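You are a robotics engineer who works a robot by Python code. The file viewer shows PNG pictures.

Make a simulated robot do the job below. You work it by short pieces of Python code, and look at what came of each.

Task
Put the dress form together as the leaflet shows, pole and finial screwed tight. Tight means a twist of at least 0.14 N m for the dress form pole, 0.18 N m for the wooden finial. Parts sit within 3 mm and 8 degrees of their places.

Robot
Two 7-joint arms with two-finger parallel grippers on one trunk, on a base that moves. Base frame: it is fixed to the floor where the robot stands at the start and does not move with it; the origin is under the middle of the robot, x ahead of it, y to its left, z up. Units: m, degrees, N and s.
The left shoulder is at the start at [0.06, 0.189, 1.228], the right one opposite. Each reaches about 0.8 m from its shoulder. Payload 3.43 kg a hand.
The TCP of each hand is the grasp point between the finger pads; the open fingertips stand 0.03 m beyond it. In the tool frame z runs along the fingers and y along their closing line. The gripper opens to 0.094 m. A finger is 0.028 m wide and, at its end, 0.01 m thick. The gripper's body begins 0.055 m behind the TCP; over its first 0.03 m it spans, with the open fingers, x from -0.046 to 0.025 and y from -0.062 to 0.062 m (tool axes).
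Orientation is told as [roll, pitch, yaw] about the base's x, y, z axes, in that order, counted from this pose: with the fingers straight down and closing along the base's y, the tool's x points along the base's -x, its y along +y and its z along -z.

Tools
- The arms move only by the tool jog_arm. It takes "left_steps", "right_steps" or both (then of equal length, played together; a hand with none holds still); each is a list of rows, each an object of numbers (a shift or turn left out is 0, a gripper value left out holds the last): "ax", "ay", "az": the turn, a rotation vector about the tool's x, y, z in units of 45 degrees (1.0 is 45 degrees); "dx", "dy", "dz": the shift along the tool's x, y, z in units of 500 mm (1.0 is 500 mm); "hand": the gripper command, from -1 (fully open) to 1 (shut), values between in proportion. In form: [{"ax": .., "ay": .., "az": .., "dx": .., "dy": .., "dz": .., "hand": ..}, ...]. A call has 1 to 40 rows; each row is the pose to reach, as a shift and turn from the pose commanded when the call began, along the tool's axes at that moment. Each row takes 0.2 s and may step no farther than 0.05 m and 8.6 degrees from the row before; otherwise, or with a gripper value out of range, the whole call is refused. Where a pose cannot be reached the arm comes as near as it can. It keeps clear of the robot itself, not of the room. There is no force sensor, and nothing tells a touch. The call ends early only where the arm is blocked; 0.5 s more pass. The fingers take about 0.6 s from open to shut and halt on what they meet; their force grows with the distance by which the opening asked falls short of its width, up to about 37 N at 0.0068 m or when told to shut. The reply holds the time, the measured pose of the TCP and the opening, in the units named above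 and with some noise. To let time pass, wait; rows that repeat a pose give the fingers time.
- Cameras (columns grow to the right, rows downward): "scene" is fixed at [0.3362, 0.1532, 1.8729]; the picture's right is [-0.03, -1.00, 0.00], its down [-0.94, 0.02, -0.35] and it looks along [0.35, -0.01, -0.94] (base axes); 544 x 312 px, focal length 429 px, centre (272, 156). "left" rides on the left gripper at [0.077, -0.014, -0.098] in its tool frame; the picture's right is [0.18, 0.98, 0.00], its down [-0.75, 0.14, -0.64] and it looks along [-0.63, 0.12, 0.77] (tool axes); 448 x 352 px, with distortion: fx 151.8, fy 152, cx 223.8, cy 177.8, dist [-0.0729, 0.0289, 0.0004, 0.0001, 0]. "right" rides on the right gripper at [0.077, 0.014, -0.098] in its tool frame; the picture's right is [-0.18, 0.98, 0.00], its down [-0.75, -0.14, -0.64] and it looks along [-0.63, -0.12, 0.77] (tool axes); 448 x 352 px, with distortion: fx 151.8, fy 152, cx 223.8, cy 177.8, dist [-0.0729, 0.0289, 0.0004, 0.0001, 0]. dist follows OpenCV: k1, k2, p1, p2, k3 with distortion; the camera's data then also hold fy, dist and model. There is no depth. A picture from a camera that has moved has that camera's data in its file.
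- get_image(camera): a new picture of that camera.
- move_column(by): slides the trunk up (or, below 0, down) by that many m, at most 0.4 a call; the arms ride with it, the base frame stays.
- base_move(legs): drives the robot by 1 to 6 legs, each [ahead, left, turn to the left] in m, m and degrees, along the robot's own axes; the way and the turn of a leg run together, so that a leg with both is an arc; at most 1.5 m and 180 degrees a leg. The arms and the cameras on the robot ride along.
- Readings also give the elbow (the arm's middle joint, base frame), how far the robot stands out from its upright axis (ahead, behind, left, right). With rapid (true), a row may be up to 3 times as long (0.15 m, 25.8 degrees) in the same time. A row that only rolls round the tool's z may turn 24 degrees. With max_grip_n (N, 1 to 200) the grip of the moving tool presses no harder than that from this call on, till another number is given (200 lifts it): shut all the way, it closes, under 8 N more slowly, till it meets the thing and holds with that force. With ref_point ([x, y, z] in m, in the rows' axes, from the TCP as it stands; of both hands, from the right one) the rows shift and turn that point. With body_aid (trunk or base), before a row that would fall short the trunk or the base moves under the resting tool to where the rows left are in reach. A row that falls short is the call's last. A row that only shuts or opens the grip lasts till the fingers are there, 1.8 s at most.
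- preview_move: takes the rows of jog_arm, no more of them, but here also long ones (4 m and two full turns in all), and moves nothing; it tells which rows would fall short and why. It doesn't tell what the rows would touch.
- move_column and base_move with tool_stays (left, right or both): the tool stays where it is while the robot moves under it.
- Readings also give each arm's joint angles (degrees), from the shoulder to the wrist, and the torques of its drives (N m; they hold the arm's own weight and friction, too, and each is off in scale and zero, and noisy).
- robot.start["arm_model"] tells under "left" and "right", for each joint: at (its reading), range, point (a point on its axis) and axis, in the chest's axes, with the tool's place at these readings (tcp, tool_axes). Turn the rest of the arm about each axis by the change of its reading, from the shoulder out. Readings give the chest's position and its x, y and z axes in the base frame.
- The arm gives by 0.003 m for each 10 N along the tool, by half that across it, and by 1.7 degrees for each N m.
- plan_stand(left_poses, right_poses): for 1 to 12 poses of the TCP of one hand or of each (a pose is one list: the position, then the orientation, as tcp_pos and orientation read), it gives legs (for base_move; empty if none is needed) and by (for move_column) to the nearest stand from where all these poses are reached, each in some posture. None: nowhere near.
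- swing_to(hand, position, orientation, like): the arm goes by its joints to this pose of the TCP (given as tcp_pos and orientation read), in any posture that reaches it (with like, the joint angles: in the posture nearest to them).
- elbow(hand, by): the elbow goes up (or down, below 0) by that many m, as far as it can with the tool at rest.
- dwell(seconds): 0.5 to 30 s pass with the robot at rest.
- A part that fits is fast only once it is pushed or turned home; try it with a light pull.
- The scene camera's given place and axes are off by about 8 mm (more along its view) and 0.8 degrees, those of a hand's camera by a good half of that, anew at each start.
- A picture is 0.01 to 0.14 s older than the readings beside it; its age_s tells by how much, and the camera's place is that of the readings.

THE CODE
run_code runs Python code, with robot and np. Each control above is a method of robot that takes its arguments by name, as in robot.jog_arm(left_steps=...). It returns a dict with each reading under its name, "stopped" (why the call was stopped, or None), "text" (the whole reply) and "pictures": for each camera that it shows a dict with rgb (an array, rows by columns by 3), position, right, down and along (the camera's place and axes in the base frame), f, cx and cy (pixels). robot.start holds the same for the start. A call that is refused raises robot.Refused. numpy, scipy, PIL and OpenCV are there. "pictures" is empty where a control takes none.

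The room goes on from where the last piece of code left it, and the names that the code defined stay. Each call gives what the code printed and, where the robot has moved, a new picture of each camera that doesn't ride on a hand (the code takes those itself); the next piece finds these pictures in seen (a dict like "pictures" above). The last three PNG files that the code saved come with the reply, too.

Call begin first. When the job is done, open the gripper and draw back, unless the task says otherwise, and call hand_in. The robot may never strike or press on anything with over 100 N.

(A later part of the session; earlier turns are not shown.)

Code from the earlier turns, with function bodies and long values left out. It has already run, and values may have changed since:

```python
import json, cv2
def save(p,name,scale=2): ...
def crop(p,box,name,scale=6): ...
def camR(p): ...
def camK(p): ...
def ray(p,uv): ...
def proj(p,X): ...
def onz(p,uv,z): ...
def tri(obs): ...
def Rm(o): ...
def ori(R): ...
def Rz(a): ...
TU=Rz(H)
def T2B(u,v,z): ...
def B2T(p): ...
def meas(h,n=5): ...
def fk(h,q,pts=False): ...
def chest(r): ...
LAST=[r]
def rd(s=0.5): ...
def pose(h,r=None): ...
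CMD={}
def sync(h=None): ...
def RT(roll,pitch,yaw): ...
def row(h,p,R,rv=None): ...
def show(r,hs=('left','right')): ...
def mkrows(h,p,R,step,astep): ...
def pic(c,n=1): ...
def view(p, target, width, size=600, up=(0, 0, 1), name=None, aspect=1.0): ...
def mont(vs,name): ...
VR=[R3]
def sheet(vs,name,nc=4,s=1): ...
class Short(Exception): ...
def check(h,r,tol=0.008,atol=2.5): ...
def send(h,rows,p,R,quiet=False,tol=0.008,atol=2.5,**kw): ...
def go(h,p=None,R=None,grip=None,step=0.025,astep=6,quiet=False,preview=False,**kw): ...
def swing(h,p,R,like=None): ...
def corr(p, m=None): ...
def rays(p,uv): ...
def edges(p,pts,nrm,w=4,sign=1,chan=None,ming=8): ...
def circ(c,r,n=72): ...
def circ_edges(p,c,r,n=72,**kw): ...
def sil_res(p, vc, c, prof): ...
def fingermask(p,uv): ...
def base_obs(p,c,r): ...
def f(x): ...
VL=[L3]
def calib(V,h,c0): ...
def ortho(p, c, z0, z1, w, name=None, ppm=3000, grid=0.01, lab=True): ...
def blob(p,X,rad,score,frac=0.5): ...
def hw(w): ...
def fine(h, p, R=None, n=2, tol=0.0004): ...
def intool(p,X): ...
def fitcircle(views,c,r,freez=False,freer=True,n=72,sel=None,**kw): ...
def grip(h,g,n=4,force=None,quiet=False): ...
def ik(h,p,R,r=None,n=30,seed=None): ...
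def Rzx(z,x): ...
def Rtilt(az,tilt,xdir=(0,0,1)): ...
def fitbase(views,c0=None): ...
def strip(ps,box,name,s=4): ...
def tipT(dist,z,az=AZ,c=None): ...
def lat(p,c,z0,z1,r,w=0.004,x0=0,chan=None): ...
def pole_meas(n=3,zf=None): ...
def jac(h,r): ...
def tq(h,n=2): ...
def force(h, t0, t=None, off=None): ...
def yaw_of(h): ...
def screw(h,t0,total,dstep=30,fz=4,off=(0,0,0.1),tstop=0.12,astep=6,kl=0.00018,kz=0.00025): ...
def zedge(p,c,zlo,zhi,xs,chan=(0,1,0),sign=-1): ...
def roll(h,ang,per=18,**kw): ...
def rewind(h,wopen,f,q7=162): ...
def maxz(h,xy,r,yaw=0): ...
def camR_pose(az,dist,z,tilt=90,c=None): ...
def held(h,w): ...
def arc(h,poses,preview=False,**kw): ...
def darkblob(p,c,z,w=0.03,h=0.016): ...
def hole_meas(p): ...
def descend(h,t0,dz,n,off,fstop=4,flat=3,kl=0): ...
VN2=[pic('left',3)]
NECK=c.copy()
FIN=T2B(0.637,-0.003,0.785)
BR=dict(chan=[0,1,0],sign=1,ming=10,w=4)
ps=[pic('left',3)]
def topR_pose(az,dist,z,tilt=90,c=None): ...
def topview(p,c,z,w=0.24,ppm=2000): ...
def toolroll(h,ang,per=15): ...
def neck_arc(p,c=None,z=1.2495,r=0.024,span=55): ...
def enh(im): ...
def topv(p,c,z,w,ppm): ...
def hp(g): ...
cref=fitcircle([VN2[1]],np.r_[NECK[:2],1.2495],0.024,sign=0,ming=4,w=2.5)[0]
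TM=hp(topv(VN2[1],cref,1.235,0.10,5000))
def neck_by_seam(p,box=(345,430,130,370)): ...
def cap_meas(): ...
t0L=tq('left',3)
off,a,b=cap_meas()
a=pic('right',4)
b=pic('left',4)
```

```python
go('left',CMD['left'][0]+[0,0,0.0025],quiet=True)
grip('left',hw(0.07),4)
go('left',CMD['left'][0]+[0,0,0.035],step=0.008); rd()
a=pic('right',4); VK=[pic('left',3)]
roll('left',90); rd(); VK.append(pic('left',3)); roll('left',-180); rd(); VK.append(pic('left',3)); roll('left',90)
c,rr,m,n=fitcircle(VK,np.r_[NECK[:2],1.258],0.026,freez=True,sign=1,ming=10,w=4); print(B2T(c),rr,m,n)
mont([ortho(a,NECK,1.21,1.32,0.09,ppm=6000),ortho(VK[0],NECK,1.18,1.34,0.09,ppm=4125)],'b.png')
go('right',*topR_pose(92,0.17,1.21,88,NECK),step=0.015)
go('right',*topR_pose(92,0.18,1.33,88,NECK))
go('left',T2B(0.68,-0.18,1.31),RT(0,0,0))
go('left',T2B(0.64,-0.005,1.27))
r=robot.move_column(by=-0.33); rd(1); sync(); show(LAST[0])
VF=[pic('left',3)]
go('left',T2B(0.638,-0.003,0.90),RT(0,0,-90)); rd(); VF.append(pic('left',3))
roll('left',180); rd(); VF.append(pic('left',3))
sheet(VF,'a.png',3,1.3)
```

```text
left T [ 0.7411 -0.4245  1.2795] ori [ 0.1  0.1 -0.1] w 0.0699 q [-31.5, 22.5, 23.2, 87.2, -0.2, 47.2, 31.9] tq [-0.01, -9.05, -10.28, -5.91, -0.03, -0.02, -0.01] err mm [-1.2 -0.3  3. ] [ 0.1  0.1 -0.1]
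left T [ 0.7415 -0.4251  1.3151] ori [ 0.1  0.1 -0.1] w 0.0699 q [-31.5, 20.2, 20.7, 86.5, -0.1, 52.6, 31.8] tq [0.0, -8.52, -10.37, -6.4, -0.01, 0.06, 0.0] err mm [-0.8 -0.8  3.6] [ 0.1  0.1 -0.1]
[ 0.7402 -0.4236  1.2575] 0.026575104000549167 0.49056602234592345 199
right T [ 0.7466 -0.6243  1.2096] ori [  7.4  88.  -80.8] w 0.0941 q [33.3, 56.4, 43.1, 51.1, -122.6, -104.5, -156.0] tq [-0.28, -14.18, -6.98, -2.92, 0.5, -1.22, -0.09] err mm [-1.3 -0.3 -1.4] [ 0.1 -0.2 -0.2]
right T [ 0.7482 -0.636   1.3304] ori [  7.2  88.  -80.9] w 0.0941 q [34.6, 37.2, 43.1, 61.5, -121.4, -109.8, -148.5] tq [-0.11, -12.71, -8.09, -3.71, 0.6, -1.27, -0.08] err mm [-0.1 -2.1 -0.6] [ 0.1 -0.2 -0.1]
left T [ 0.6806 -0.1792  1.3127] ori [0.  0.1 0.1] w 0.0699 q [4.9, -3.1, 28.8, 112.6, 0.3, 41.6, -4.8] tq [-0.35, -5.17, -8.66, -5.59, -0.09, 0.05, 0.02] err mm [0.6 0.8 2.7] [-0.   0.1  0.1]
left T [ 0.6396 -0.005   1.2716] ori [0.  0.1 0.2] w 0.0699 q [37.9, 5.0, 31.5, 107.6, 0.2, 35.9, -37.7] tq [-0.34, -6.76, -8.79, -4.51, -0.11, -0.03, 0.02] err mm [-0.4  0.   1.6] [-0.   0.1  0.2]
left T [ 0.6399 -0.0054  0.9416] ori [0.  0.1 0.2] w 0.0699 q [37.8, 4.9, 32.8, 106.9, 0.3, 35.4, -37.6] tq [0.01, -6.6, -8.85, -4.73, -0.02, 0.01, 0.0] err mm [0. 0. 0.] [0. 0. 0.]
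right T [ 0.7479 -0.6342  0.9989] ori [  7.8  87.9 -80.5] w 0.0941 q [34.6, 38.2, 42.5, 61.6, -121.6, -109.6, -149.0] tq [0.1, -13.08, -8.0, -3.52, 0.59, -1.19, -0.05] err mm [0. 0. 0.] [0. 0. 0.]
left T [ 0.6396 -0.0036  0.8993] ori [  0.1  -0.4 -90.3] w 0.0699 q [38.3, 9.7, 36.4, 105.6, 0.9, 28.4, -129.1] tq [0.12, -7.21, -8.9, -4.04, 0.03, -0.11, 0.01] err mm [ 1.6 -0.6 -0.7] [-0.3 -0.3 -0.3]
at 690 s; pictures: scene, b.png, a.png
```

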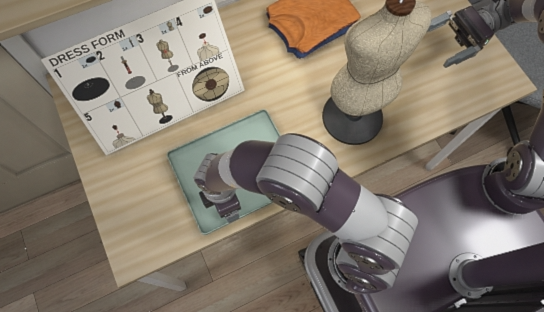

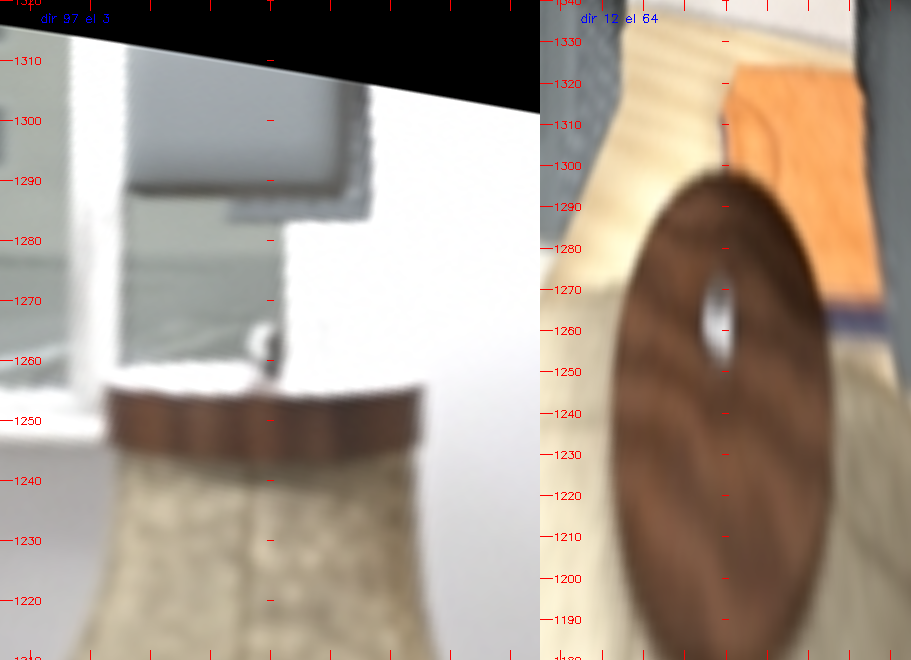

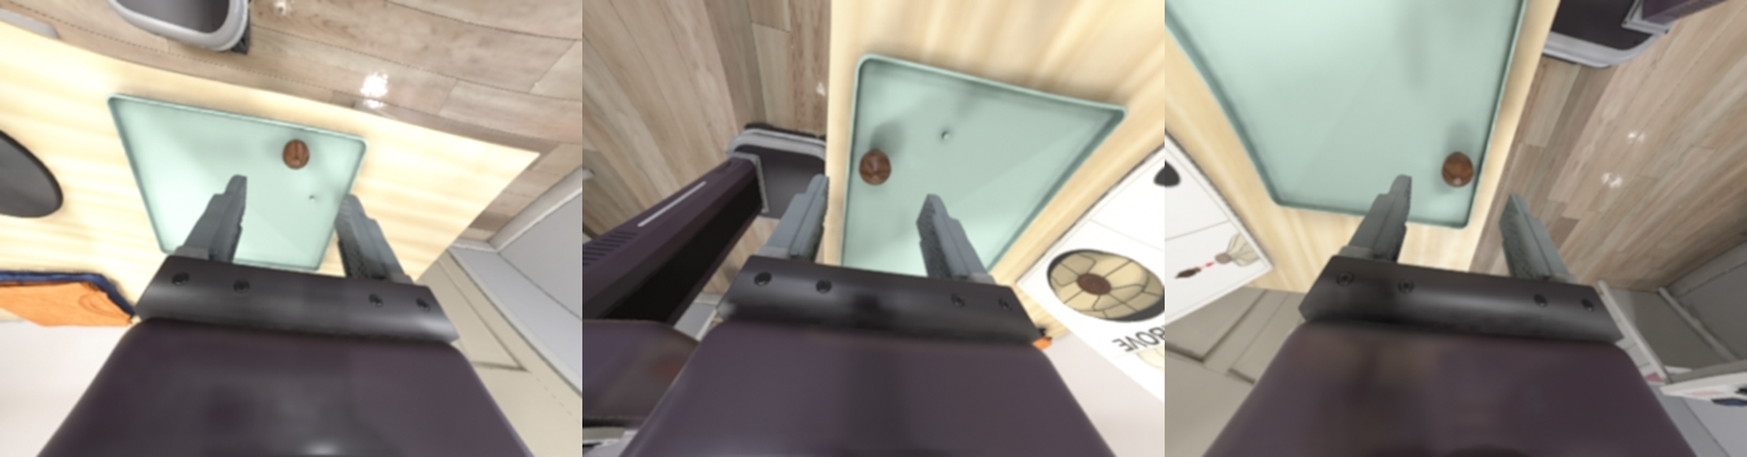

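```python
c,rr,m,n=fitcircle(VF,np.r_[FIN[:2],0.812],0.015,freez=True,**BR); print(B2T(c),rr,m,n)
for v in VF:
    c1,rr,m,n=fitcircle([v],c,0.015,**BR); print(B2T(c1),rr,m,n)
FIN=np.r_[c[:2],0.785]
mont([ortho(v,FIN,0.77,0.85,0.05,ppm=7000) for v in [VL[14],VR[1],ps[0],ps[1]]],'b.png')
```

```text
[ 0.6374 -0.0029  0.8154] 0.016410916030840546 0.48258664561733244 218
[ 0.6375 -0.0026  0.8154] 0.01618601028567328 0.34384009486297884 74
[ 0.6377 -0.0029  0.8154] 0.016481835575540456 0.5922867630619653 74
[ 0.637  -0.0032  0.8154] 0.016629508802142985 0.5517915284406791 71
at 690 s; pictures: b.png
```

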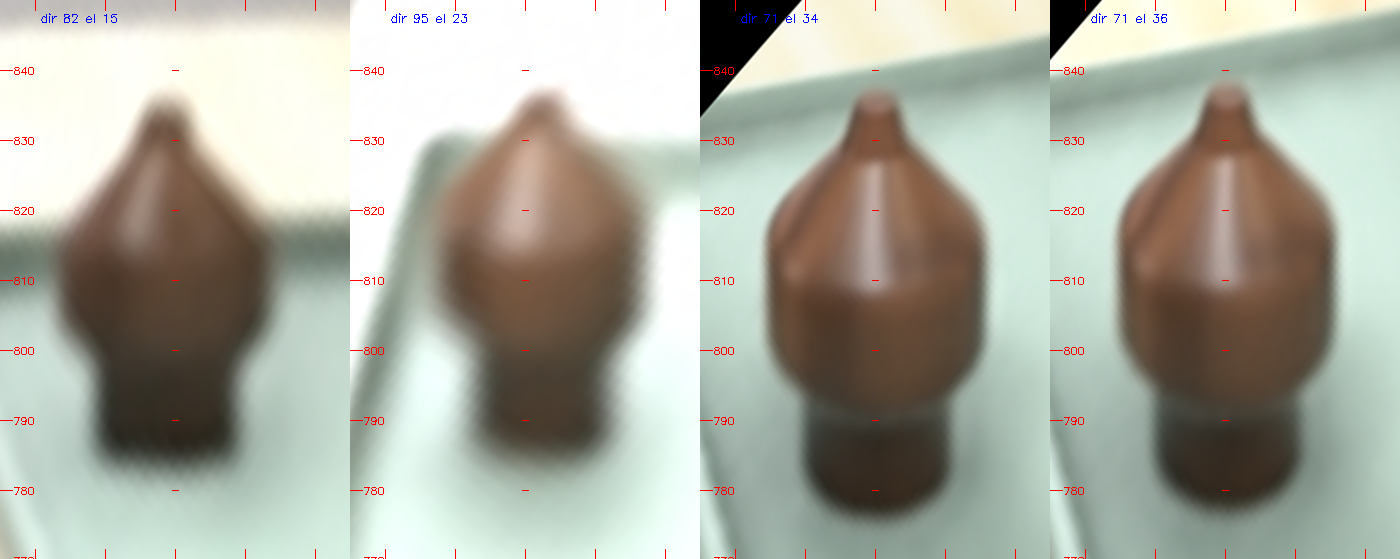

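```python
roll('left',-90)
go('left',np.r_[FIN[:2],0.87],RT(0,0,0),grip=hw(0.055),step=0.01)
tp=np.r_[FIN[:2],0.829]
go('left',tp,step=0.006); fine('left',tp,n=1)
b=pic('left',3); c1,rr,m,n=fitcircle([b],np.r_[FIN[:2],0.8154],0.016,**BR); print(B2T(c1),rr,m,n,intool(b,c1))
print(lat(b,FIN,0.80,0.812,0.0155))
save(b,'left.png')
```

```text
left T [ 0.6371 -0.0053  0.8691] ori [-0.2 -0.  -0.3] w 0.0546 q [38.4, 13.7, 38.1, 105.1, 0.8, 23.2, -39.2] tq [0.64, -6.99, -8.31, -3.83, -0.02, -0.08, -0.03] err mm [-0.3 -2.4 -0.9] [-0.2 -0.1 -0.3]
left T [ 0.6374 -0.0044  0.8277] ori [-0.2  0.1 -0.3] w 0.0546 q [38.3, 19.9, 41.0, 101.7, 1.1, 17.5, -39.4] tq [0.42, -8.26, -8.71, -2.97, -0.02, -0.08, -0.03] err mm [-0.  -1.6 -1.3] [-0.2  0.  -0.3]
fine left T [ 0.6384 -0.0027  0.8302] res mm [0.9 0.2 1.2] ori [-0.2 -0.  -0.3]
[ 0.6403 -0.0024  0.8154] 0.015843713449037816 0.21809892399397413 55 [-0.0019  0.0003  0.0148]
(np.float64(4.695550477613539e-05), np.float64(0.015295598638878406), array([ 0.5723, -0.82  ,  0.    ]))
at 696 s; pictures: scene, left.png
```

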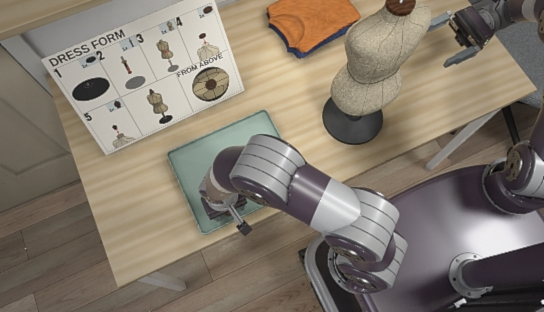

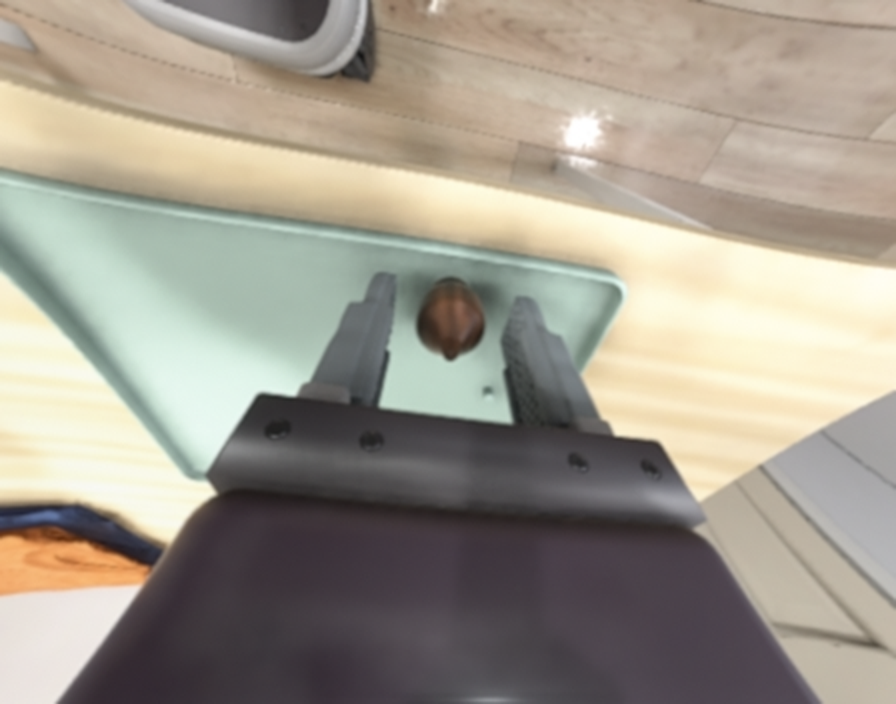

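```python
q=corr(b); print(intool(b,onz(q,(225.3,177.3),0.8355)),intool(b,onz(q,(226,139.5),0.7848)))
grip('left',hw(0.038),3,quiet=True)
grip('left',1,6,force=10)
grip('left',1,4,force=30); zg=pose('left')[0][2]
pf=[pic('left',3)]
go('left',CMD['left'][0]+[0,0,0.006],step=0.003); rd(5); pf.append(pic('left',3))
go('left',CMD['left'][0]+[0,0,0.03],step=0.008); rd(3); pf.append(pic('left',3)); held('left',0.027)
strip(pf,(180,115,280,205),'a.png',5)
```

```text
[-0.001   0.0005 -0.0053] [ 0.0075 -0.0002  0.0454]
left T [ 0.6383 -0.0022  0.8288] ori [-0.1 -0.3 -0.2] w 0.031 q [38.5, 19.6, 40.9, 101.9, 0.8, 17.5, -39.4] tq [-0.19, -7.24, -8.09, -2.54, 0.0, 0.0, 0.01] err mm [ 0.8 -0.8 -1.2] [ 0.  -0.3 -0.2]
left T [ 0.6383 -0.0021  0.8288] ori [-0.1 -0.3 -0.2] w 0.0303 q [38.6, 19.6, 40.9, 101.9, 0.9, 17.5, -39.5] tq [0.38, -7.32, -8.07, -2.79, 0.05, -0.09, -0.05] err mm [ 0.9 -0.8 -1.2] [ 0.  -0.3 -0.2]
left T [ 0.6377 -0.0029  0.8356] ori [-0.1 -0.2 -0.2] w 0.0303 q [38.5, 18.8, 40.4, 102.3, 0.7, 18.3, -39.2] tq [0.55, -8.01, -8.68, -3.15, 0.03, -0.02, -0.03] err mm [ 0.3 -1.6 -0.4] [-0.  -0.2 -0.2]
left T [ 0.6373 -0.0017  0.8651] ori [-0.1 -0.2 -0.2] w 0.0303 q [38.6, 14.4, 38.2, 104.7, 0.5, 22.6, -39.2] tq [0.03, -7.14, -8.81, -3.75, 0.0, -0.06, -0.01] err mm [-0.1 -0.3 -0.9] [-0.  -0.2 -0.2]
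at 710 s; pictures: scene, a.png
```

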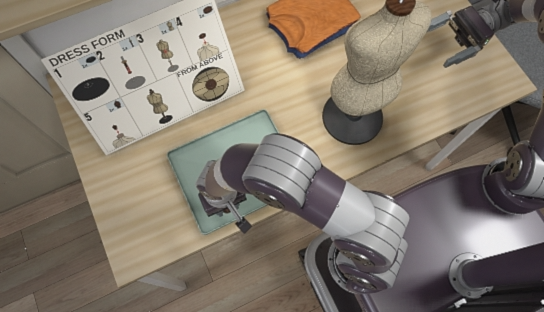

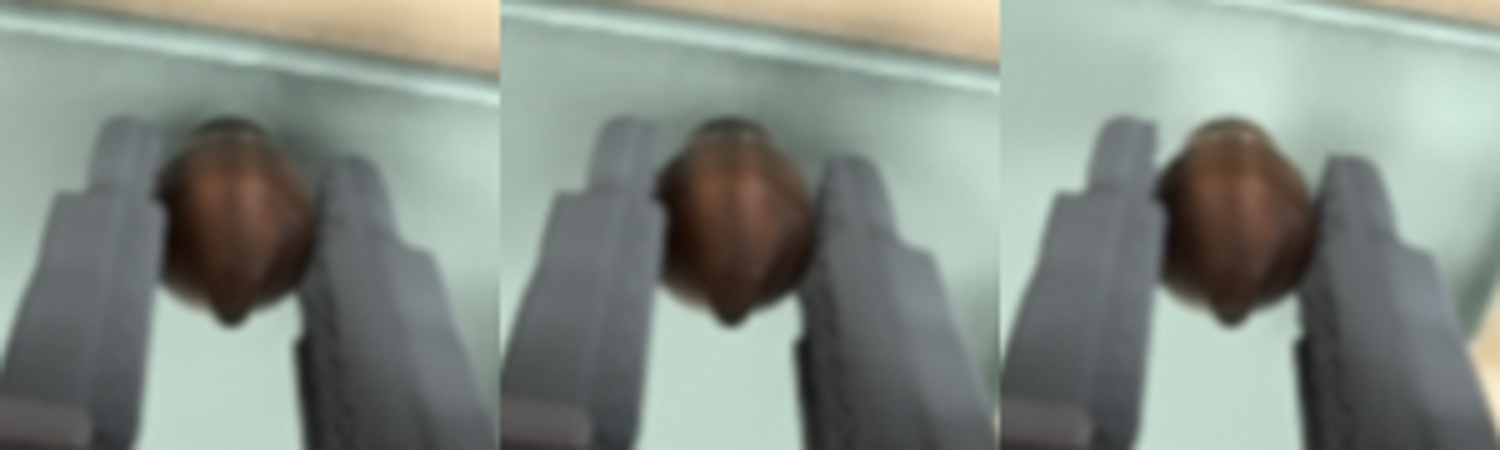

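```python
r=robot.move_column(by=0.33); rd(1); sync(); show(LAST[0]); held('left',0.027)
go('right',*topR_pose(92,0.16,1.20,88,NECK),step=0.02)
go('right',*topR_pose(92,0.052,1.191,88,NECK),step=0.01); rd()
a0=pic('right',3); t0R=tq('right',2)
print(lat(a0,NECK,1.248,1.253,0.026,w=.003))
for w in (0.085,0.079,0.074,0.069,0.064):
    grip('right',hw(w),4,force=10,quiet=True); rd()
    a=pic('right',2); print(w,LAST[0]['right_grip_width'],force('right',t0R,off=[0,0,.025]),lat(a,NECK,1.248,1.253,0.026,w=.003)[:2])
    if LAST[0]['right_grip_width']>w+0.002: break
sheet([a0,a],'a.png',2,1.8)
```

```text
left T [ 0.6383 -0.0017  1.1949] ori [-0.1 -0.2 -0.2] w 0.0303 q [38.6, 14.3, 37.4, 105.3, 0.5, 22.9, -39.2] tq [0.16, -7.39, -8.73, -3.72, -0.03, 0.01, -0.01] err mm [0. 0. 0.] [0. 0. 0.]
right T [ 0.7488 -0.6345  1.3296] ori [  7.5  87.9 -80.8] w 0.0941 q [34.6, 38.4, 40.9, 63.1, -121.6, -109.6, -149.0] tq [-0.03, -13.17, -8.03, -3.52, 0.62, -1.19, -0.05] err mm [0. 0. 0.] [0. 0. 0.]
right T [ 0.7482 -0.6142  1.2024] ori [  7.8  88.1 -79.7] w 0.0941 q [32.3, 58.6, 41.8, 51.5, -122.5, -104.0, -156.9] tq [0.36, -14.15, -6.78, -2.57, 0.42, -1.21, -0.08] err mm [ 0.5 -0.3  1.4] [ 0.2 -0.2  0.5]
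right T [ 0.7413 -0.5062  1.1916] ori [  6.9  88.  -80.7] w 0.0941 q [19.4, 51.2, 50.3, 60.0, -111.6, -95.0, -163.2] tq [-0.04, -12.45, -6.57, -2.56, 0.32, -1.34, -0.02] err mm [-2.5 -0.2 -0.4] [ 0.1 -0.2  0.4]
(np.float64(-0.0012852825526050368), np.float64(0.026422547746385774), array([0.8625, 0.506 , 0.    ]))
0.085 0.0851 [-0.  -0.4  0. ] (np.float64(-0.0008295628839445068), np.float64(0.02624794411989316))
0.079 0.079 [-0.1 -0.2  0. ] (np.float64(-0.0014201177836673032), np.float64(0.026325976061256764))
0.074 0.0789 [-0.1  0.2  0. ] (np.float64(-0.0010466971480069462), np.float64(0.026219488384747892))
at 728 s; pictures: scene, a.png
```

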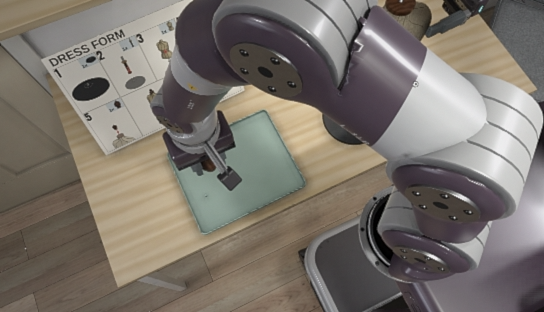

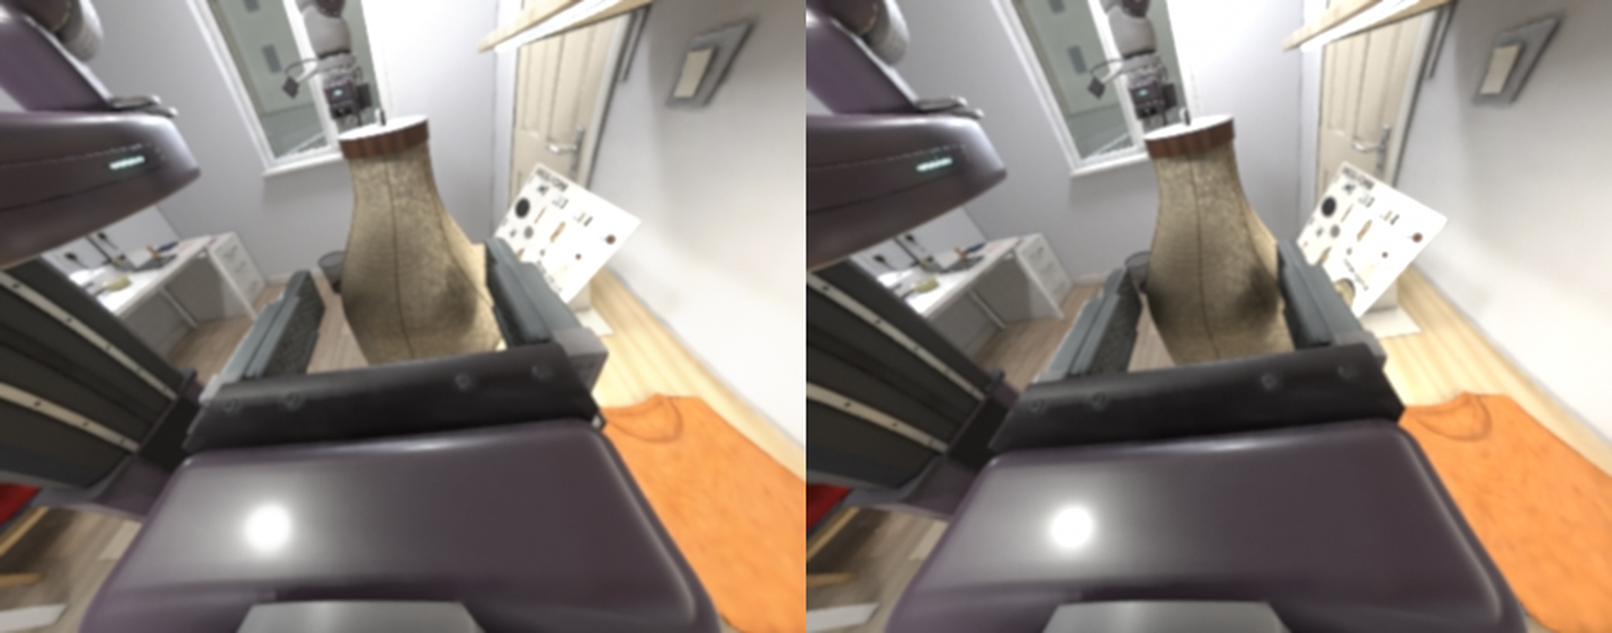

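```python
go('left',T2B(0.65,-0.06,1.25),RT(0,0,0),step=0.012); held('left',0.027)
go('left',T2B(0.69,-0.22,1.325),step=0.012); held('left',0.027)
go('left',np.r_[NECK[:2],1.325],step=0.010); held('left',0.027); rd(1); show(LAST[0]); print(force('right',t0R,off=[0,0,.025]))
a=pic('right',4); b=pic('left',4)
sheet([a,b],'a.png',2,1.8)
mont([ortho(a,NECK,1.21,1.32,0.09,ppm=6000),ortho(b,NECK,1.18,1.34,0.09,ppm=4125)],'b.png')
```

```text
left T [ 0.648  -0.06    1.2494] ori [0.1 0.  0.2] w 0.0303 q [28.5, 3.8, 33.9, 112.5, 0.1, 29.6, -28.1] tq [-0.16, -5.85, -8.76, -4.76, -0.08, 0.04, 0.03] err mm [-2.   0.  -0.6] [0.1 0.  0.2]
left T [ 0.6892 -0.2219  1.3244] ori [0.1 0.  0.2] w 0.0303 q [-3.3, -1.8, 26.2, 111.3, -0.1, 44.2, 3.8] tq [0.35, -5.23, -8.68, -5.85, 0.02, 0.04, -0.03] err mm [-0.8 -1.9 -0.6] [0.1 0.  0.2]
left T [ 0.7405 -0.4241  1.3257] ori [0.1 0.  0.2] w 0.0303 q [-31.5, 19.4, 19.7, 86.9, -0.1, 53.9, 32.0] tq [0.06, -8.89, -10.28, -6.11, -0.1, 0.05, 0.03] err mm [-0.5  0.   0.7] [0.1 0.  0.2]
left T [ 0.7405 -0.4239  1.3257] ori [0.2 0.  0.2] w 0.0303 q [-31.5, 19.4, 19.7, 86.9, -0.1, 53.9, 32.0] tq [0.13, -8.84, -10.4, -6.17, -0.05, -0.03, 0.01] err mm [-0.5  0.1  0.7] [0.2 0.1 0.2]
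right T [ 0.741  -0.5091  1.1913] ori [ -7.9  87.9 -95.7] w 0.0744 q [19.5, 51.0, 50.4, 60.3, -111.7, -94.8, -162.7] tq [-0.1, -12.72, -6.34, -2.4, 0.25, -1.32, -0.04] err mm [-2.9 -3.1 -0.7] [-0.2  0.2  0.2]
[ 0.2 -0.2  0.1]
at 741 s; pictures: scene, a.png, b.png
```

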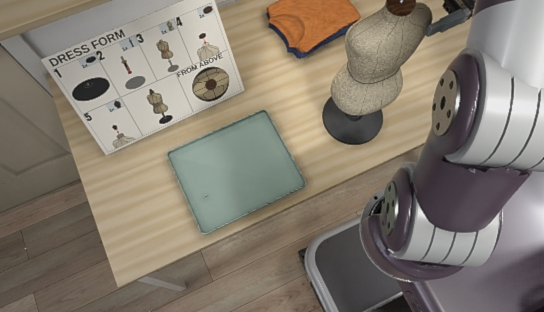

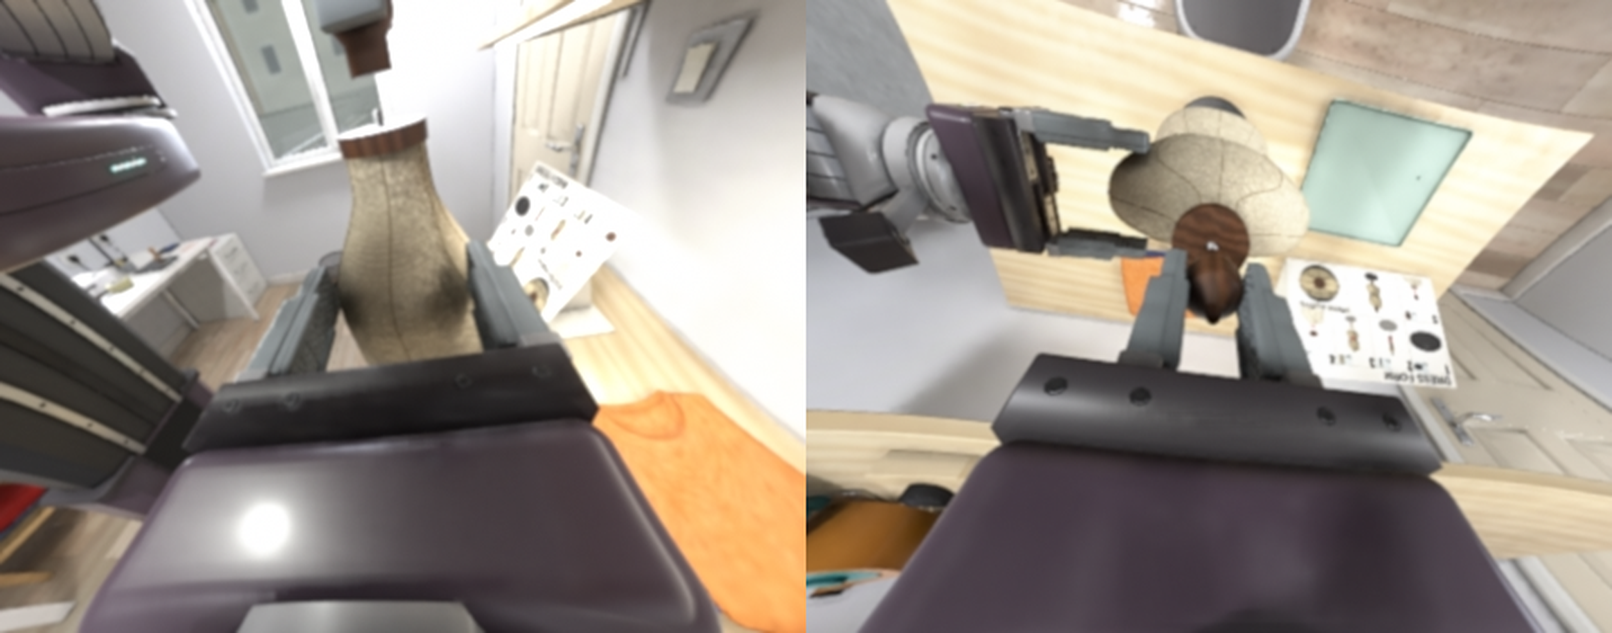

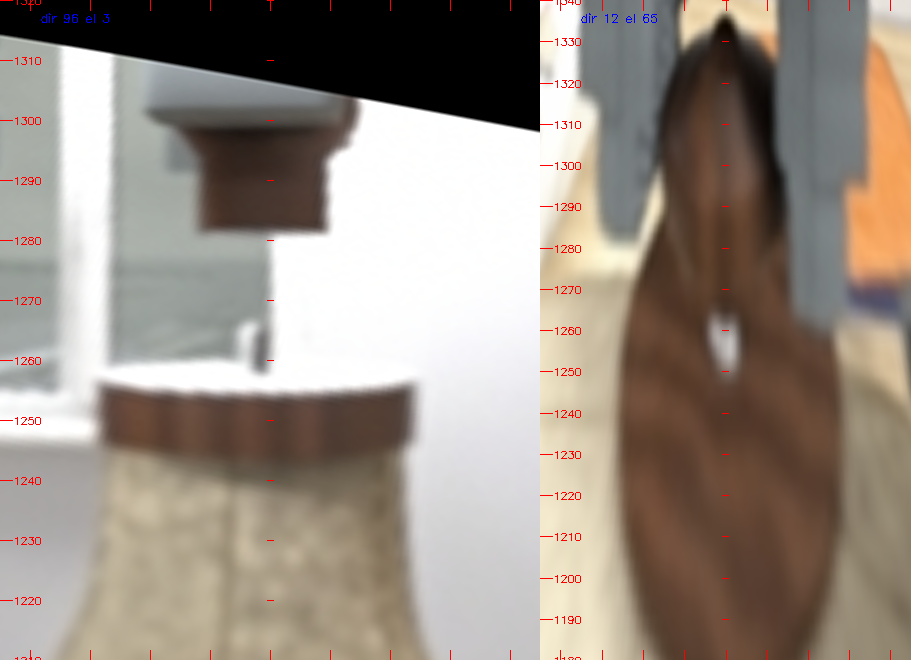

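```python
grip('right',hw(0.066),5,force=10); rd(); print(force('right',t0R,off=[0,0,.025]))
grip('right',hw(0.055),5,force=10); rd(1); print(force('right',t0R,off=[0,0,.025]),LAST[0]['right_grip_width'])
def fin_meas():
    a=pic('right',4); b=pic('left',4); zb=pose('left')[0][2]-0.0442
    f1=lat(a,NECK,zb+.002,zb+.009,0.0105,w=.004); n1=lat(a,NECK,1.232,1.239,0.025,w=.004,x0=-0.002); c1=lat(a,NECK,1.247,1.252,0.026,w=.004,x0=-.002)
    q=corr(b); o=q['position']; d=NECK[:2]-o[:2]; d/=np.linalg.norm(d); rt=np.array([d[1],-d[0],0])
    tip=(onz(q,FTIP,zb+0.050)-NECK)@rt
    c2=lat(b,NECK,1.228,1.245,0.0265,w=.004); nk,sc=neck_by_seam(b,(370,440,130,370)); n2=(nk-NECK)@rt
    uv=blob(q,np.r_[NECK[:2],1.2575],6,lambda g:g[...,2]); s2=(onz(q,uv,1.259)-NECK)@rt
    A=np.array([B2T(f1[2])[:2],B2T(rt)[:2]]); off=np.linalg.solve(A,[f1[0]-n1[0],tip-(c2[0]+DCAP)])
    print('R foot %.1f (%.1f) neck %.1f (%.1f) cap %.1f| L fin %.1f cap %.1f (%.1f) neck %.1f stud %.1f'%tuple(np.array([f1[0],f1[1],n1[0],n1[1],c1[0],tip,c2[0],c2[1],n2,s2])*1000),'sc %.2f'%sc,'off',off*1000,B2T(pose('left')[0]))
    return off,a,b
# pixel of the finial's tip in the left picture (fixed while held)
g=pf[-1]['rgb'][174:181,219:233,1].astype(float); w=np.clip(150-g,0,None); print(np.round(g)); FTIP=((w[3:].sum(0)@np.arange(219,233))/w[3:].sum(),177.3); print(FTIP)
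g=pf[-1]['rgb'][137:143,215:237,1].astype(float); w=np.clip(190-g,0,60); print((w.sum(0)@np.arange(215,237))/w.sum())
DCAP=-0.0008
off,a,b=fin_meas()
```

```text
right T [ 0.7408 -0.5058  1.1923] ori [ -9.4  88.  -97. ] w 0.0725 q [19.3, 50.9, 50.4, 60.4, -111.4, -94.8, -162.8] tq [-0.22, -12.04, -6.57, -2.55, 0.22, -1.19, -0.02] err mm [-3.   0.3  0.3] [-0.1  0.3  0.4]
[ 0.1 -0.5  1.3]
right T [ 0.7409 -0.5059  1.1922] ori [-10.   88.1 -97.5] w 0.0725 q [19.3, 51.0, 50.4, 60.3, -111.4, -94.8, -162.7] tq [-0.21, -12.26, -6.06, -2.32, 0.17, -1.03, -0.07] err mm [-3.   0.1  0.2] [-0.   0.4  0.5]
[ 0.2 -0.5  1.4] 0.0725
[[ 78.  69.  55.  40.  33.  33.  35.  37.  38.  39.  39.  41.  47.  47.]
 [108.  97.  77.  51.  39.  40.  42.  42.  43.  43.  42.  51.  62.  70.]
 [147. 134. 111.  76.  52.  49.  49.  48.  49.  47.  54.  76.  97. 112.]
 [187. 176. 154. 116.  73.  53.  51.  51.  51.  54.  84. 126. 152. 167.]
 [212. 207. 194. 159. 109.  67.  52.  50.  56.  77. 128. 178. 199. 205.]
 [218. 218. 213. 194. 154. 109.  79.  71.  89. 128. 173. 206. 215. 213.]
 [218. 218. 218. 212. 195. 167. 144. 137. 153. 182. 205. 216. 215. 213.]]
(np.float64(225.85953177257525), 177.3)
225.27027027027026
R foot -1.3 (10.6) neck -2.8 (24.4) cap -3.1| L fin -0.2 cap -1.3 (27.4) neck -2.4 stud -2.2 sc 0.79 off [ 1.6327 -1.5803] [ 0.7404 -0.424   1.3257]
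at 745 s; pictures: scene
```

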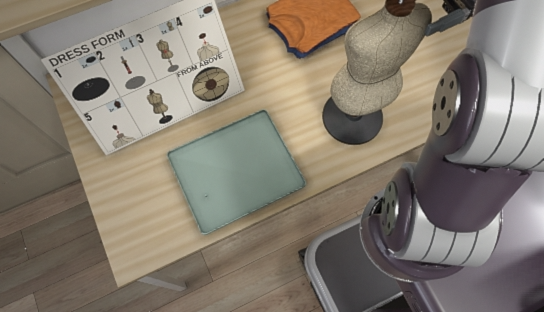

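```python
q=corr(b); o=q['position']; d=NECK[:2]-o[:2]; d/=np.linalg.norm(d); rt=np.array([d[1],-d[0],0]); zb=pose('left')[0][2]-0.0442
print((onz(q,(225.27,139.5),zb)-NECK)@rt,(onz(q,FTIP,zb+.05)-NECK)@rt)
DCAP=-0.0009
go('left',CMD['left'][0]+T2B(-off[0],-off[1],-0.011),step=0.003); rd(1)
for it in range(5):
    off,a,b=fin_meas()
    if np.linalg.norm(off)<0.0004: break
    go('left',CMD['left'][0]-T2B(off[0],off[1],0)*0.8,quiet=True); rd(1)
mont([ortho(a,NECK,1.21,1.32,0.09,ppm=6000),ortho(b,NECK,1.18,1.34,0.09,ppm=4125)],'b.png')
```

```text
-7.595765119585206e-05 -0.0001700562439883746
left T [ 0.7381 -0.4208  1.3148] ori [0.2 0.  0.2] w 0.0303 q [-31.5, 19.4, 20.8, 87.8, -0.1, 51.9, 31.9] tq [0.3, -8.81, -10.08, -6.05, -0.02, -0.05, 0.03] err mm [-1.3  1.7  0.8] [0.2 0.1 0.2]
R foot -3.3 (10.4) neck -2.7 (24.4) cap -3.1| L fin -3.1 cap -2.0 (27.2) neck -3.2 stud 3.5 sc 0.83 off [-0.6435  0.0108] [ 0.7382 -0.4207  1.315 ]
R foot -2.5 (10.4) neck -2.7 (24.4) cap -3.1| L fin -2.6 cap -1.8 (27.6) neck -2.8 stud 2.4 sc 0.84 off [ 0.218  -0.0376] [ 0.7414 -0.4221  1.3143]
at 749 s; pictures: scene, b.png
```

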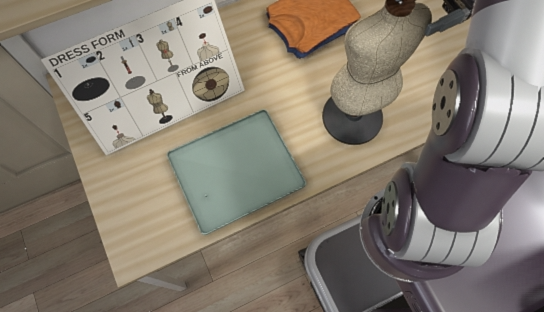

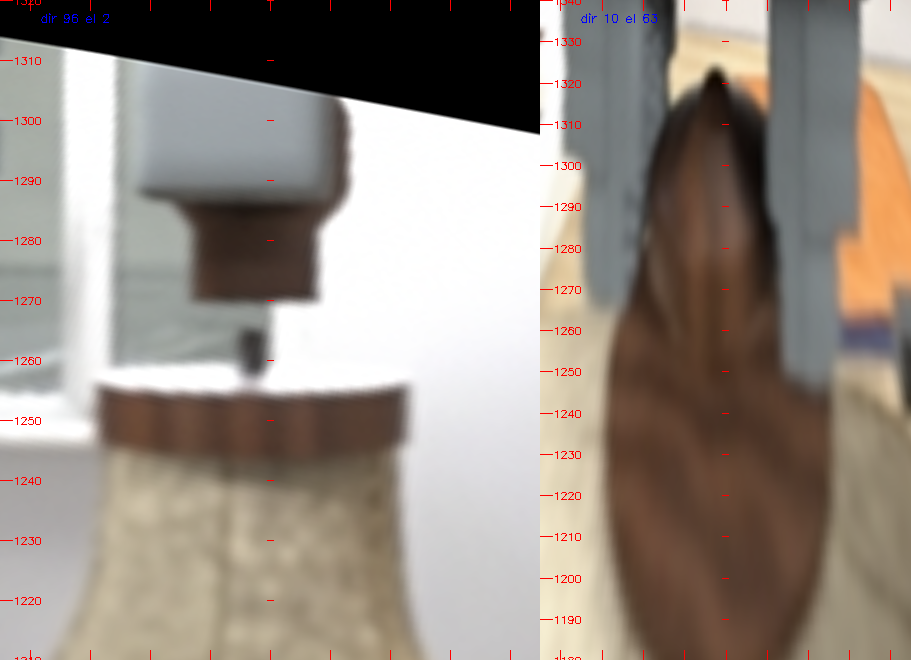

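```python
go('left',CMD['left'][0]+T2B(-0.0003,0,0),quiet=True)
t0L=tq('left',3)
descend('left',t0L,0.001,16,[0,0,0.044],fstop=3,flat=2.5,kl=0.0002)
off,a,b=fin_meas(); print(force('right',t0R,off=[0,0,.025]))
mont([ortho(a,NECK,1.21,1.32,0.09,ppm=6000),ortho(b,NECK,1.18,1.34,0.09,ppm=4125)],'b.png')
```

```text
1.3130 [ 0.738  -0.4223  1.3134] [0.2 0.  0.2] [ 0.1 -0.  -0. ] 0.0303
1.3120 [ 0.7391 -0.4211  1.3118] [0.2 0.  0.2] [-0.   0.   0.2] 0.0303
1.3110 [ 0.7387 -0.4216  1.312 ] [0.2 0.  0.2] [-0.1 -0.1 -0.1] 0.0303
1.3100 [ 0.7388 -0.4222  1.3111] [0.2 0.  0.2] [-0.1 -0.1 -0.2] 0.0303
1.3090 [ 0.7382 -0.4226  1.3091] [0.2 0.  0.2] [ 0.  -0.  -0.1] 0.0303
1.3080 [ 0.7375 -0.4212  1.3083] [ 0.2 -0.1  0.2] [0.7 0.  0.2] 0.0303
1.3070 [ 0.7395 -0.4219  1.3075] [0.1 0.  0.1] [-0.1 -0.2 -1.3] 0.0303
1.3060 [ 0.7395 -0.4219  1.3075] [0.1 0.  0.1] [-0.3 -0.2 -0.9] 0.0303
1.3050 [ 0.7391 -0.4221  1.3075] [ 0.2 -0.1  0.2] [0.6 0.  2.5] 0.0303
1.3040 [ 0.7391 -0.4219  1.3075] [ 0.1 -0.1  0.2] [ 0.5 -0.3  4.6] 0.0303
R foot -3.4 (10.4) neck -2.8 (24.3) cap -3.3| L fin -3.2 cap -2.5 (27.4) neck -3.6 stud 0.1 sc 0.88 off [-0.5843 -0.2928] [ 0.7391 -0.4219  1.3075]
[-0.  -0.3  0.2]
at 760 s; pictures: scene, b.png
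```

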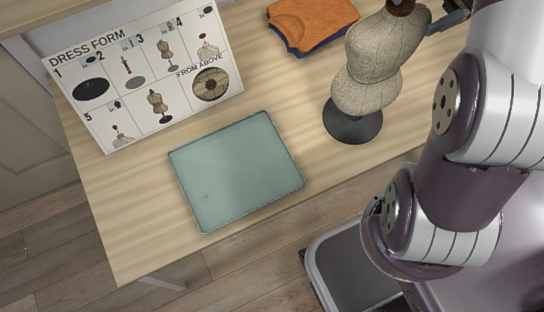

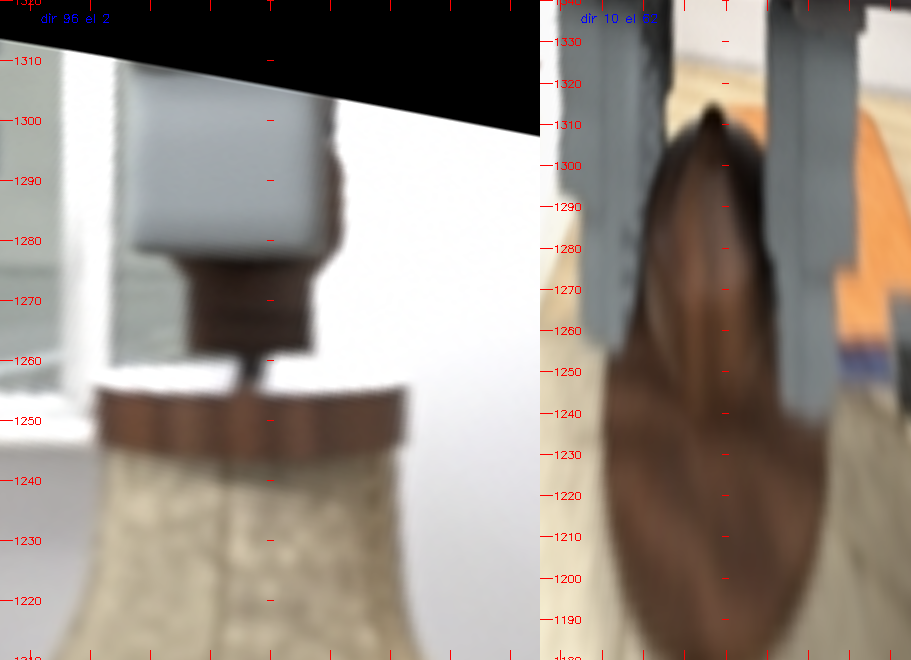

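```python
def screw2(h,t0,total,dstep=20,fz=3,off=(0,0,0.044),piv=(0,0,0),tstop=0.1,kl=0.0002,kz=0.00025,tz=0):
    done=0; F=force(h,t0,off=off)
    while done<total-1e-6:
        d=min(dstep,total-done); p,R=CMD[h]; pv=p+R@np.array(piv)
        dp=T2B(np.clip(F[0]*kl,-.001,.001),np.clip(F[1]*kl,-.001,.001),np.clip((F[2]-fz)*kz,-.001,.002))
        r=go(h,pv+Rz(-d)@(p-pv)+dp,Rz(-d)@R,astep=6,quiet=True); done+=d
        t=np.array(r[h+'_joint torques']); F=force(h,t0,t,off=off)
        print('turn %4.0f q7 %6.1f'%(done,r[h+'_joint angles'][6]),B2T(pose(h)[0]),'cmdz %.4f'%CMD[h][0][2],'lag %.1f'%((ori(TU.T@pose(h)[1])[2]-yaw_of(h)+180)%360-180),'F',F,'t7 %.2f'%t[6],'w',r[h+'_grip_width'],'RF',force('right',t0R,off=[0,0,.025]),r['right_grip_width'])
        if abs(t[6])>tstop: print('torque'); break
        if np.abs(F[:2]).max()>8: print('side force'); break
    return done
XF=np.r_[np.linspace(-.011,-.008,5),np.linspace(.002,.005,5)]
def fin_z(name='b.png'):
    a=pic('right',4); ortho(a,NECK,1.23,1.30,0.07,name,ppm=8000); z=zedge(a,NECK,1.2555,1.266,XF); print('foot z %.4f'%z); return a
fin_z()
grip('left',1,3,force=12,quiet=True)
screw2('left',t0L,195,dstep=15,fz=3.5,piv=(-0.0018,0,0))
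fin_z();
```

```text
foot z 1.2608
turn   15 q7   16.7 [ 0.7393 -0.4214  1.3075] cmdz 1.3044 lag 0.2 F [-0.1 -0.6  4.8] t7 -0.04 w 0.0311 RF [ 1.4 -0.4 -0.1] 0.072
turn   30 q7    1.8 [ 0.7394 -0.4216  1.3068] cmdz 1.3047 lag 0.2 F [-0.5 -0.7  3. ] t7 -0.05 w 0.0311 RF [1.4 0.1 0.3] 0.072
turn   45 q7  -13.5 [ 0.7393 -0.4212  1.3068] cmdz 1.3046 lag 0.0 F [ 0.4 -1.2  2.9] t7 -0.05 w 0.0311 RF [0.8 0.5 0.5] 0.072
turn   60 q7  -28.2 [ 0.7395 -0.4211  1.3067] cmdz 1.3045 lag 0.4 F [-0.3 -1.1  5. ] t7 -0.04 w 0.0311 RF [1.3 0.4 0.4] 0.072
turn   75 q7  -43.3 [ 0.7393 -0.4213  1.3067] cmdz 1.3048 lag 0.1 F [0.3 0.  4.8] t7 -0.02 w 0.0311 RF [ 0.9 -0.5  0. ] 0.072
turn   90 q7  -58.2 [ 0.7399 -0.4223  1.306 ] cmdz 1.3052 lag 0.4 F [-0.4 -1.   3.1] t7 0.00 w 0.0311 RF [ 1.5 -0.2  0.2] 0.072
turn  105 q7  -73.4 [ 0.7406 -0.4216  1.3063] cmdz 1.3051 lag 0.1 F [-1.  -1.   3.3] t7 -0.06 w 0.0311 RF [ 2.1 -0.3  0.2] 0.072
turn  120 q7  -88.5 [ 0.7404 -0.4224  1.3065] cmdz 1.3050 lag -0.2 F [-1.8  0.3  4.9] t7 0.00 w 0.0311 RF [ 3.3 -0.6 -0.8] 0.072
turn  135 q7 -103.1 [ 0.74   -0.4226  1.3065] cmdz 1.3054 lag 0.2 F [0.  0.5 3. ] t7 -0.05 w 0.0311 RF [ 1.7 -1.2 -0.5] 0.072
turn  150 q7 -118.7 [ 0.7409 -0.4224  1.3064] cmdz 1.3052 lag -0.2 F [-1.9 -0.5  2.9] t7 -0.01 w 0.0311 RF [ 2.9 -0.6 -0.2] 0.072
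turn  165 q7 -133.1 [ 0.7412 -0.4226  1.3059] cmdz 1.3051 lag 0.1 F [-0.4  1.   3.1] t7 -0.08 w 0.0311 RF [ 2.1 -1.6 -0.4] 0.072
turn  180 q7 -148.4 [ 0.7411 -0.4228  1.3058] cmdz 1.3050 lag 0.0 F [-1.   0.4  2.3] t7 -0.02 w 0.0311 RF [ 1.9 -1.9 -0.7] 0.072
turn  195 q7 -163.1 [ 0.7405 -0.4222  1.306 ] cmdz 1.3047 lag 0.2 F [-0.6  0.4  2.3] t7 -0.02 w 0.0311 RF [ 1.2 -2.  -0.6] 0.072
foot z 1.2589
at 773 s; pictures: scene, b.png
```

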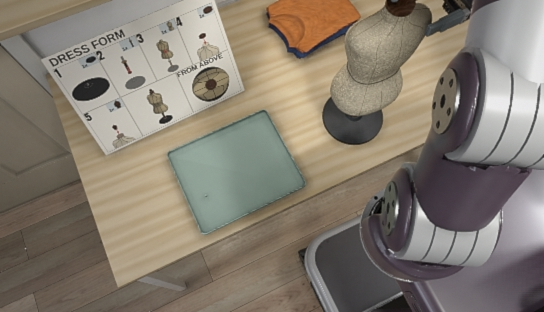

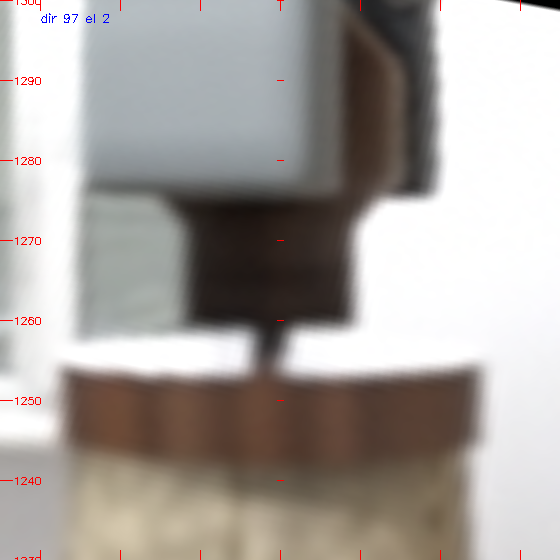

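```python
def gap(name=None):
    a=pic('right',4)
    if name: ortho(a,NECK,1.23,1.30,0.07,name,ppm=8000)
    zc=zedge(a,NECK,1.251,1.257,np.r_[np.linspace(-.02,-.015,5),np.linspace(.012,.017,5)],sign=1)
    zf=zedge(a,NECK,1.254,1.265,XF,sign=-1); print('foot %.4f cap %.4f diff %.1f'%(zf,zc,(zf-zc)*1000)); return a
gap()
for i in range(5):
    go('left',CMD['left'][0]+[0,0,0.001],quiet=True); t=tq('left',1)
    F=force('left',t0L,t,off=[0,0,0.044]); print(round(CMD['left'][0][2],4),B2T(pose('left')[0]),F); gap()
    if F[2]<-2: break
```

```text
foot 1.2589 cap 1.2533 diff 5.6
1.3057 [ 0.7407 -0.4223  1.306 ] [-0.1  1.1 -0.2]
foot 1.2589 cap 1.2533 diff 5.6
1.3067 [ 0.7407 -0.4239  1.3062] [-0.5  1.5 -3.3]
foot 1.2589 cap 1.2533 diff 5.6
at 775 s; pictures: scene
```

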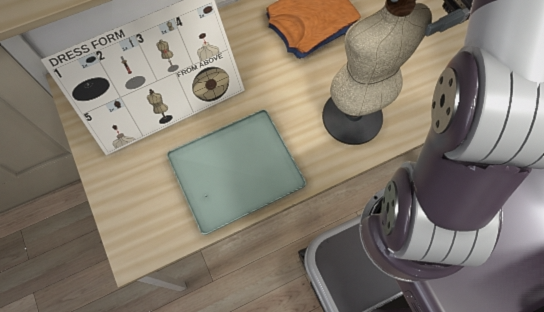

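```python
go('left',CMD['left'][0]+[0,0,-0.001],quiet=True)
grip('left',hw(0.05),4,quiet=True)
p,R=CMD['left']; go('left',p+R@np.array([-0.0018,0,0]),quiet=True)
t0L=rewind('left',0.05,12); print(force('left',t0L,off=[0,0,.03]))
screw2('left',t0L,325,dstep=20,fz=2.5,off=(0,0,0.035))
gap('b.png');
```

```text
left T [ 0.7399 -0.4219  1.3062] ori [ -0.2  -0.2 129.8] w 0.0306 q [-31.6, 19.7, 22.2, 87.2, -0.4, 50.9, 161.9] tq [-0.53, -8.82, -10.31, -6.12, 0.23, 0.08, -0.03] err mm [-0.3  1.4  0.5] [ 0.3  0.1 -0. ]
[ 1.1  0.9 -0.5]
turn   20 q7  142.0 [ 0.7404 -0.4237  1.3055] cmdz 1.3049 lag 0.2 F [0.2 0.9 2.7] t7 0.01 w 0.0306 RF [ 0.7 -2.   0. ] 0.0719
turn   40 q7  121.7 [ 0.7391 -0.4222  1.3059] cmdz 1.3050 lag 0.1 F [ 0.1 -0.8  2.6] t7 0.01 w 0.0306 RF [ 0.2 -1.2  0.6] 0.0719
turn   60 q7  101.3 [ 0.7393 -0.4222  1.3058] cmdz 1.3050 lag 0.2 F [-0.2  0.2  4.9] t7 -0.04 w 0.0306 RF [ 1.4 -0.2  0.4] 0.0719
turn   80 q7   81.6 [ 0.7392 -0.4227  1.3058] cmdz 1.3056 lag -0.0 F [ 0.8  1.3 -0.6] t7 -0.02 w 0.0306 RF [ 0.8 -1.2 -0.4] 0.0719
turn  100 q7   61.4 [ 0.7404 -0.4227  1.3062] cmdz 1.3048 lag -0.1 F [0.8 1.2 2. ] t7 0.00 w 0.0306 RF [ 0.5 -1.7 -0.4] 0.0719
turn  120 q7   41.4 [ 0.7391 -0.422   1.3053] cmdz 1.3047 lag 0.2 F [-0.3 -0.4  3. ] t7 -0.04 w 0.0306 RF [ 1.4 -1.3  0.3] 0.0719
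turn  140 q7   21.7 [ 0.7405 -0.423   1.3068] cmdz 1.3048 lag -0.0 F [-0.3  1.5  2.3] t7 0.00 w 0.0306 RF [ 1.4 -2.1 -0.4] 0.0719
turn  160 q7    1.6 [ 0.7406 -0.422   1.3058] cmdz 1.3048 lag 0.1 F [ 0.3 -1.   2.2] t7 -0.03 w 0.0306 RF [ 0.9 -0.8  0.3] 0.0719
turn  180 q7  -18.6 [ 0.7408 -0.4217  1.3057] cmdz 1.3047 lag 0.2 F [ 0.  -1.4  2.1] t7 0.01 w 0.0306 RF [ 1.4 -0.   0.7] 0.0719
turn  200 q7  -38.5 [ 0.7406 -0.4221  1.3057] cmdz 1.3046 lag -0.1 F [ 0.3 -0.1  2.4] t7 -0.02 w 0.0306 RF [ 1.  -0.5  0.2] 0.0719
turn  220 q7  -58.2 [ 0.7393 -0.4227  1.3057] cmdz 1.3046 lag 0.3 F [-0.2  1.6  2.4] t7 0.02 w 0.0306 RF [ 1.4 -1.6 -0.4] 0.0719
turn  240 q7  -78.4 [ 0.7391 -0.4224  1.3055] cmdz 1.3046 lag -0.1 F [0.4 0.1 2.7] t7 -0.04 w 0.0306 RF [ 0.2 -2.6  0.2] 0.0719
turn  260 q7  -98.3 [ 0.7394 -0.4228  1.3054] cmdz 1.3046 lag 0.1 F [0.8 0.7 2.4] t7 -0.02 w 0.0306 RF [ 0.6 -2.   0. ] 0.0719
turn  280 q7 -118.7 [ 0.7402 -0.4229  1.3055] cmdz 1.3046 lag 0.1 F [ 0.4 -0.5 -0.5] t7 -0.06 w 0.0306 RF [ 0.2 -1.3  0.8] 0.0719
turn  300 q7 -138.7 [ 0.74   -0.4234  1.3054] cmdz 1.3038 lag -0.1 F [0.5 0.3 2.6] t7 0.00 w 0.0306 RF [ 0.5 -1.3  0.1] 0.0719
turn  320 q7 -158.5 [ 0.7404 -0.423   1.3053] cmdz 1.3039 lag 0.2 F [-0.6 -0.5  5.2] t7 -0.03 w 0.0306 RF [ 1.6 -0.9  0.2] 0.0719
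turn  325 q7 -163.2 [ 0.7392 -0.4222  1.3035] cmdz 1.3045 lag 0.2 F [0.5 1.1 2.9] t7 -0.02 w 0.0306 RF [ 0.8 -2.1  0.2] 0.0719
foot 1.2583 cap 1.2533 diff 5.0
at 806 s; pictures: scene, b.png
```

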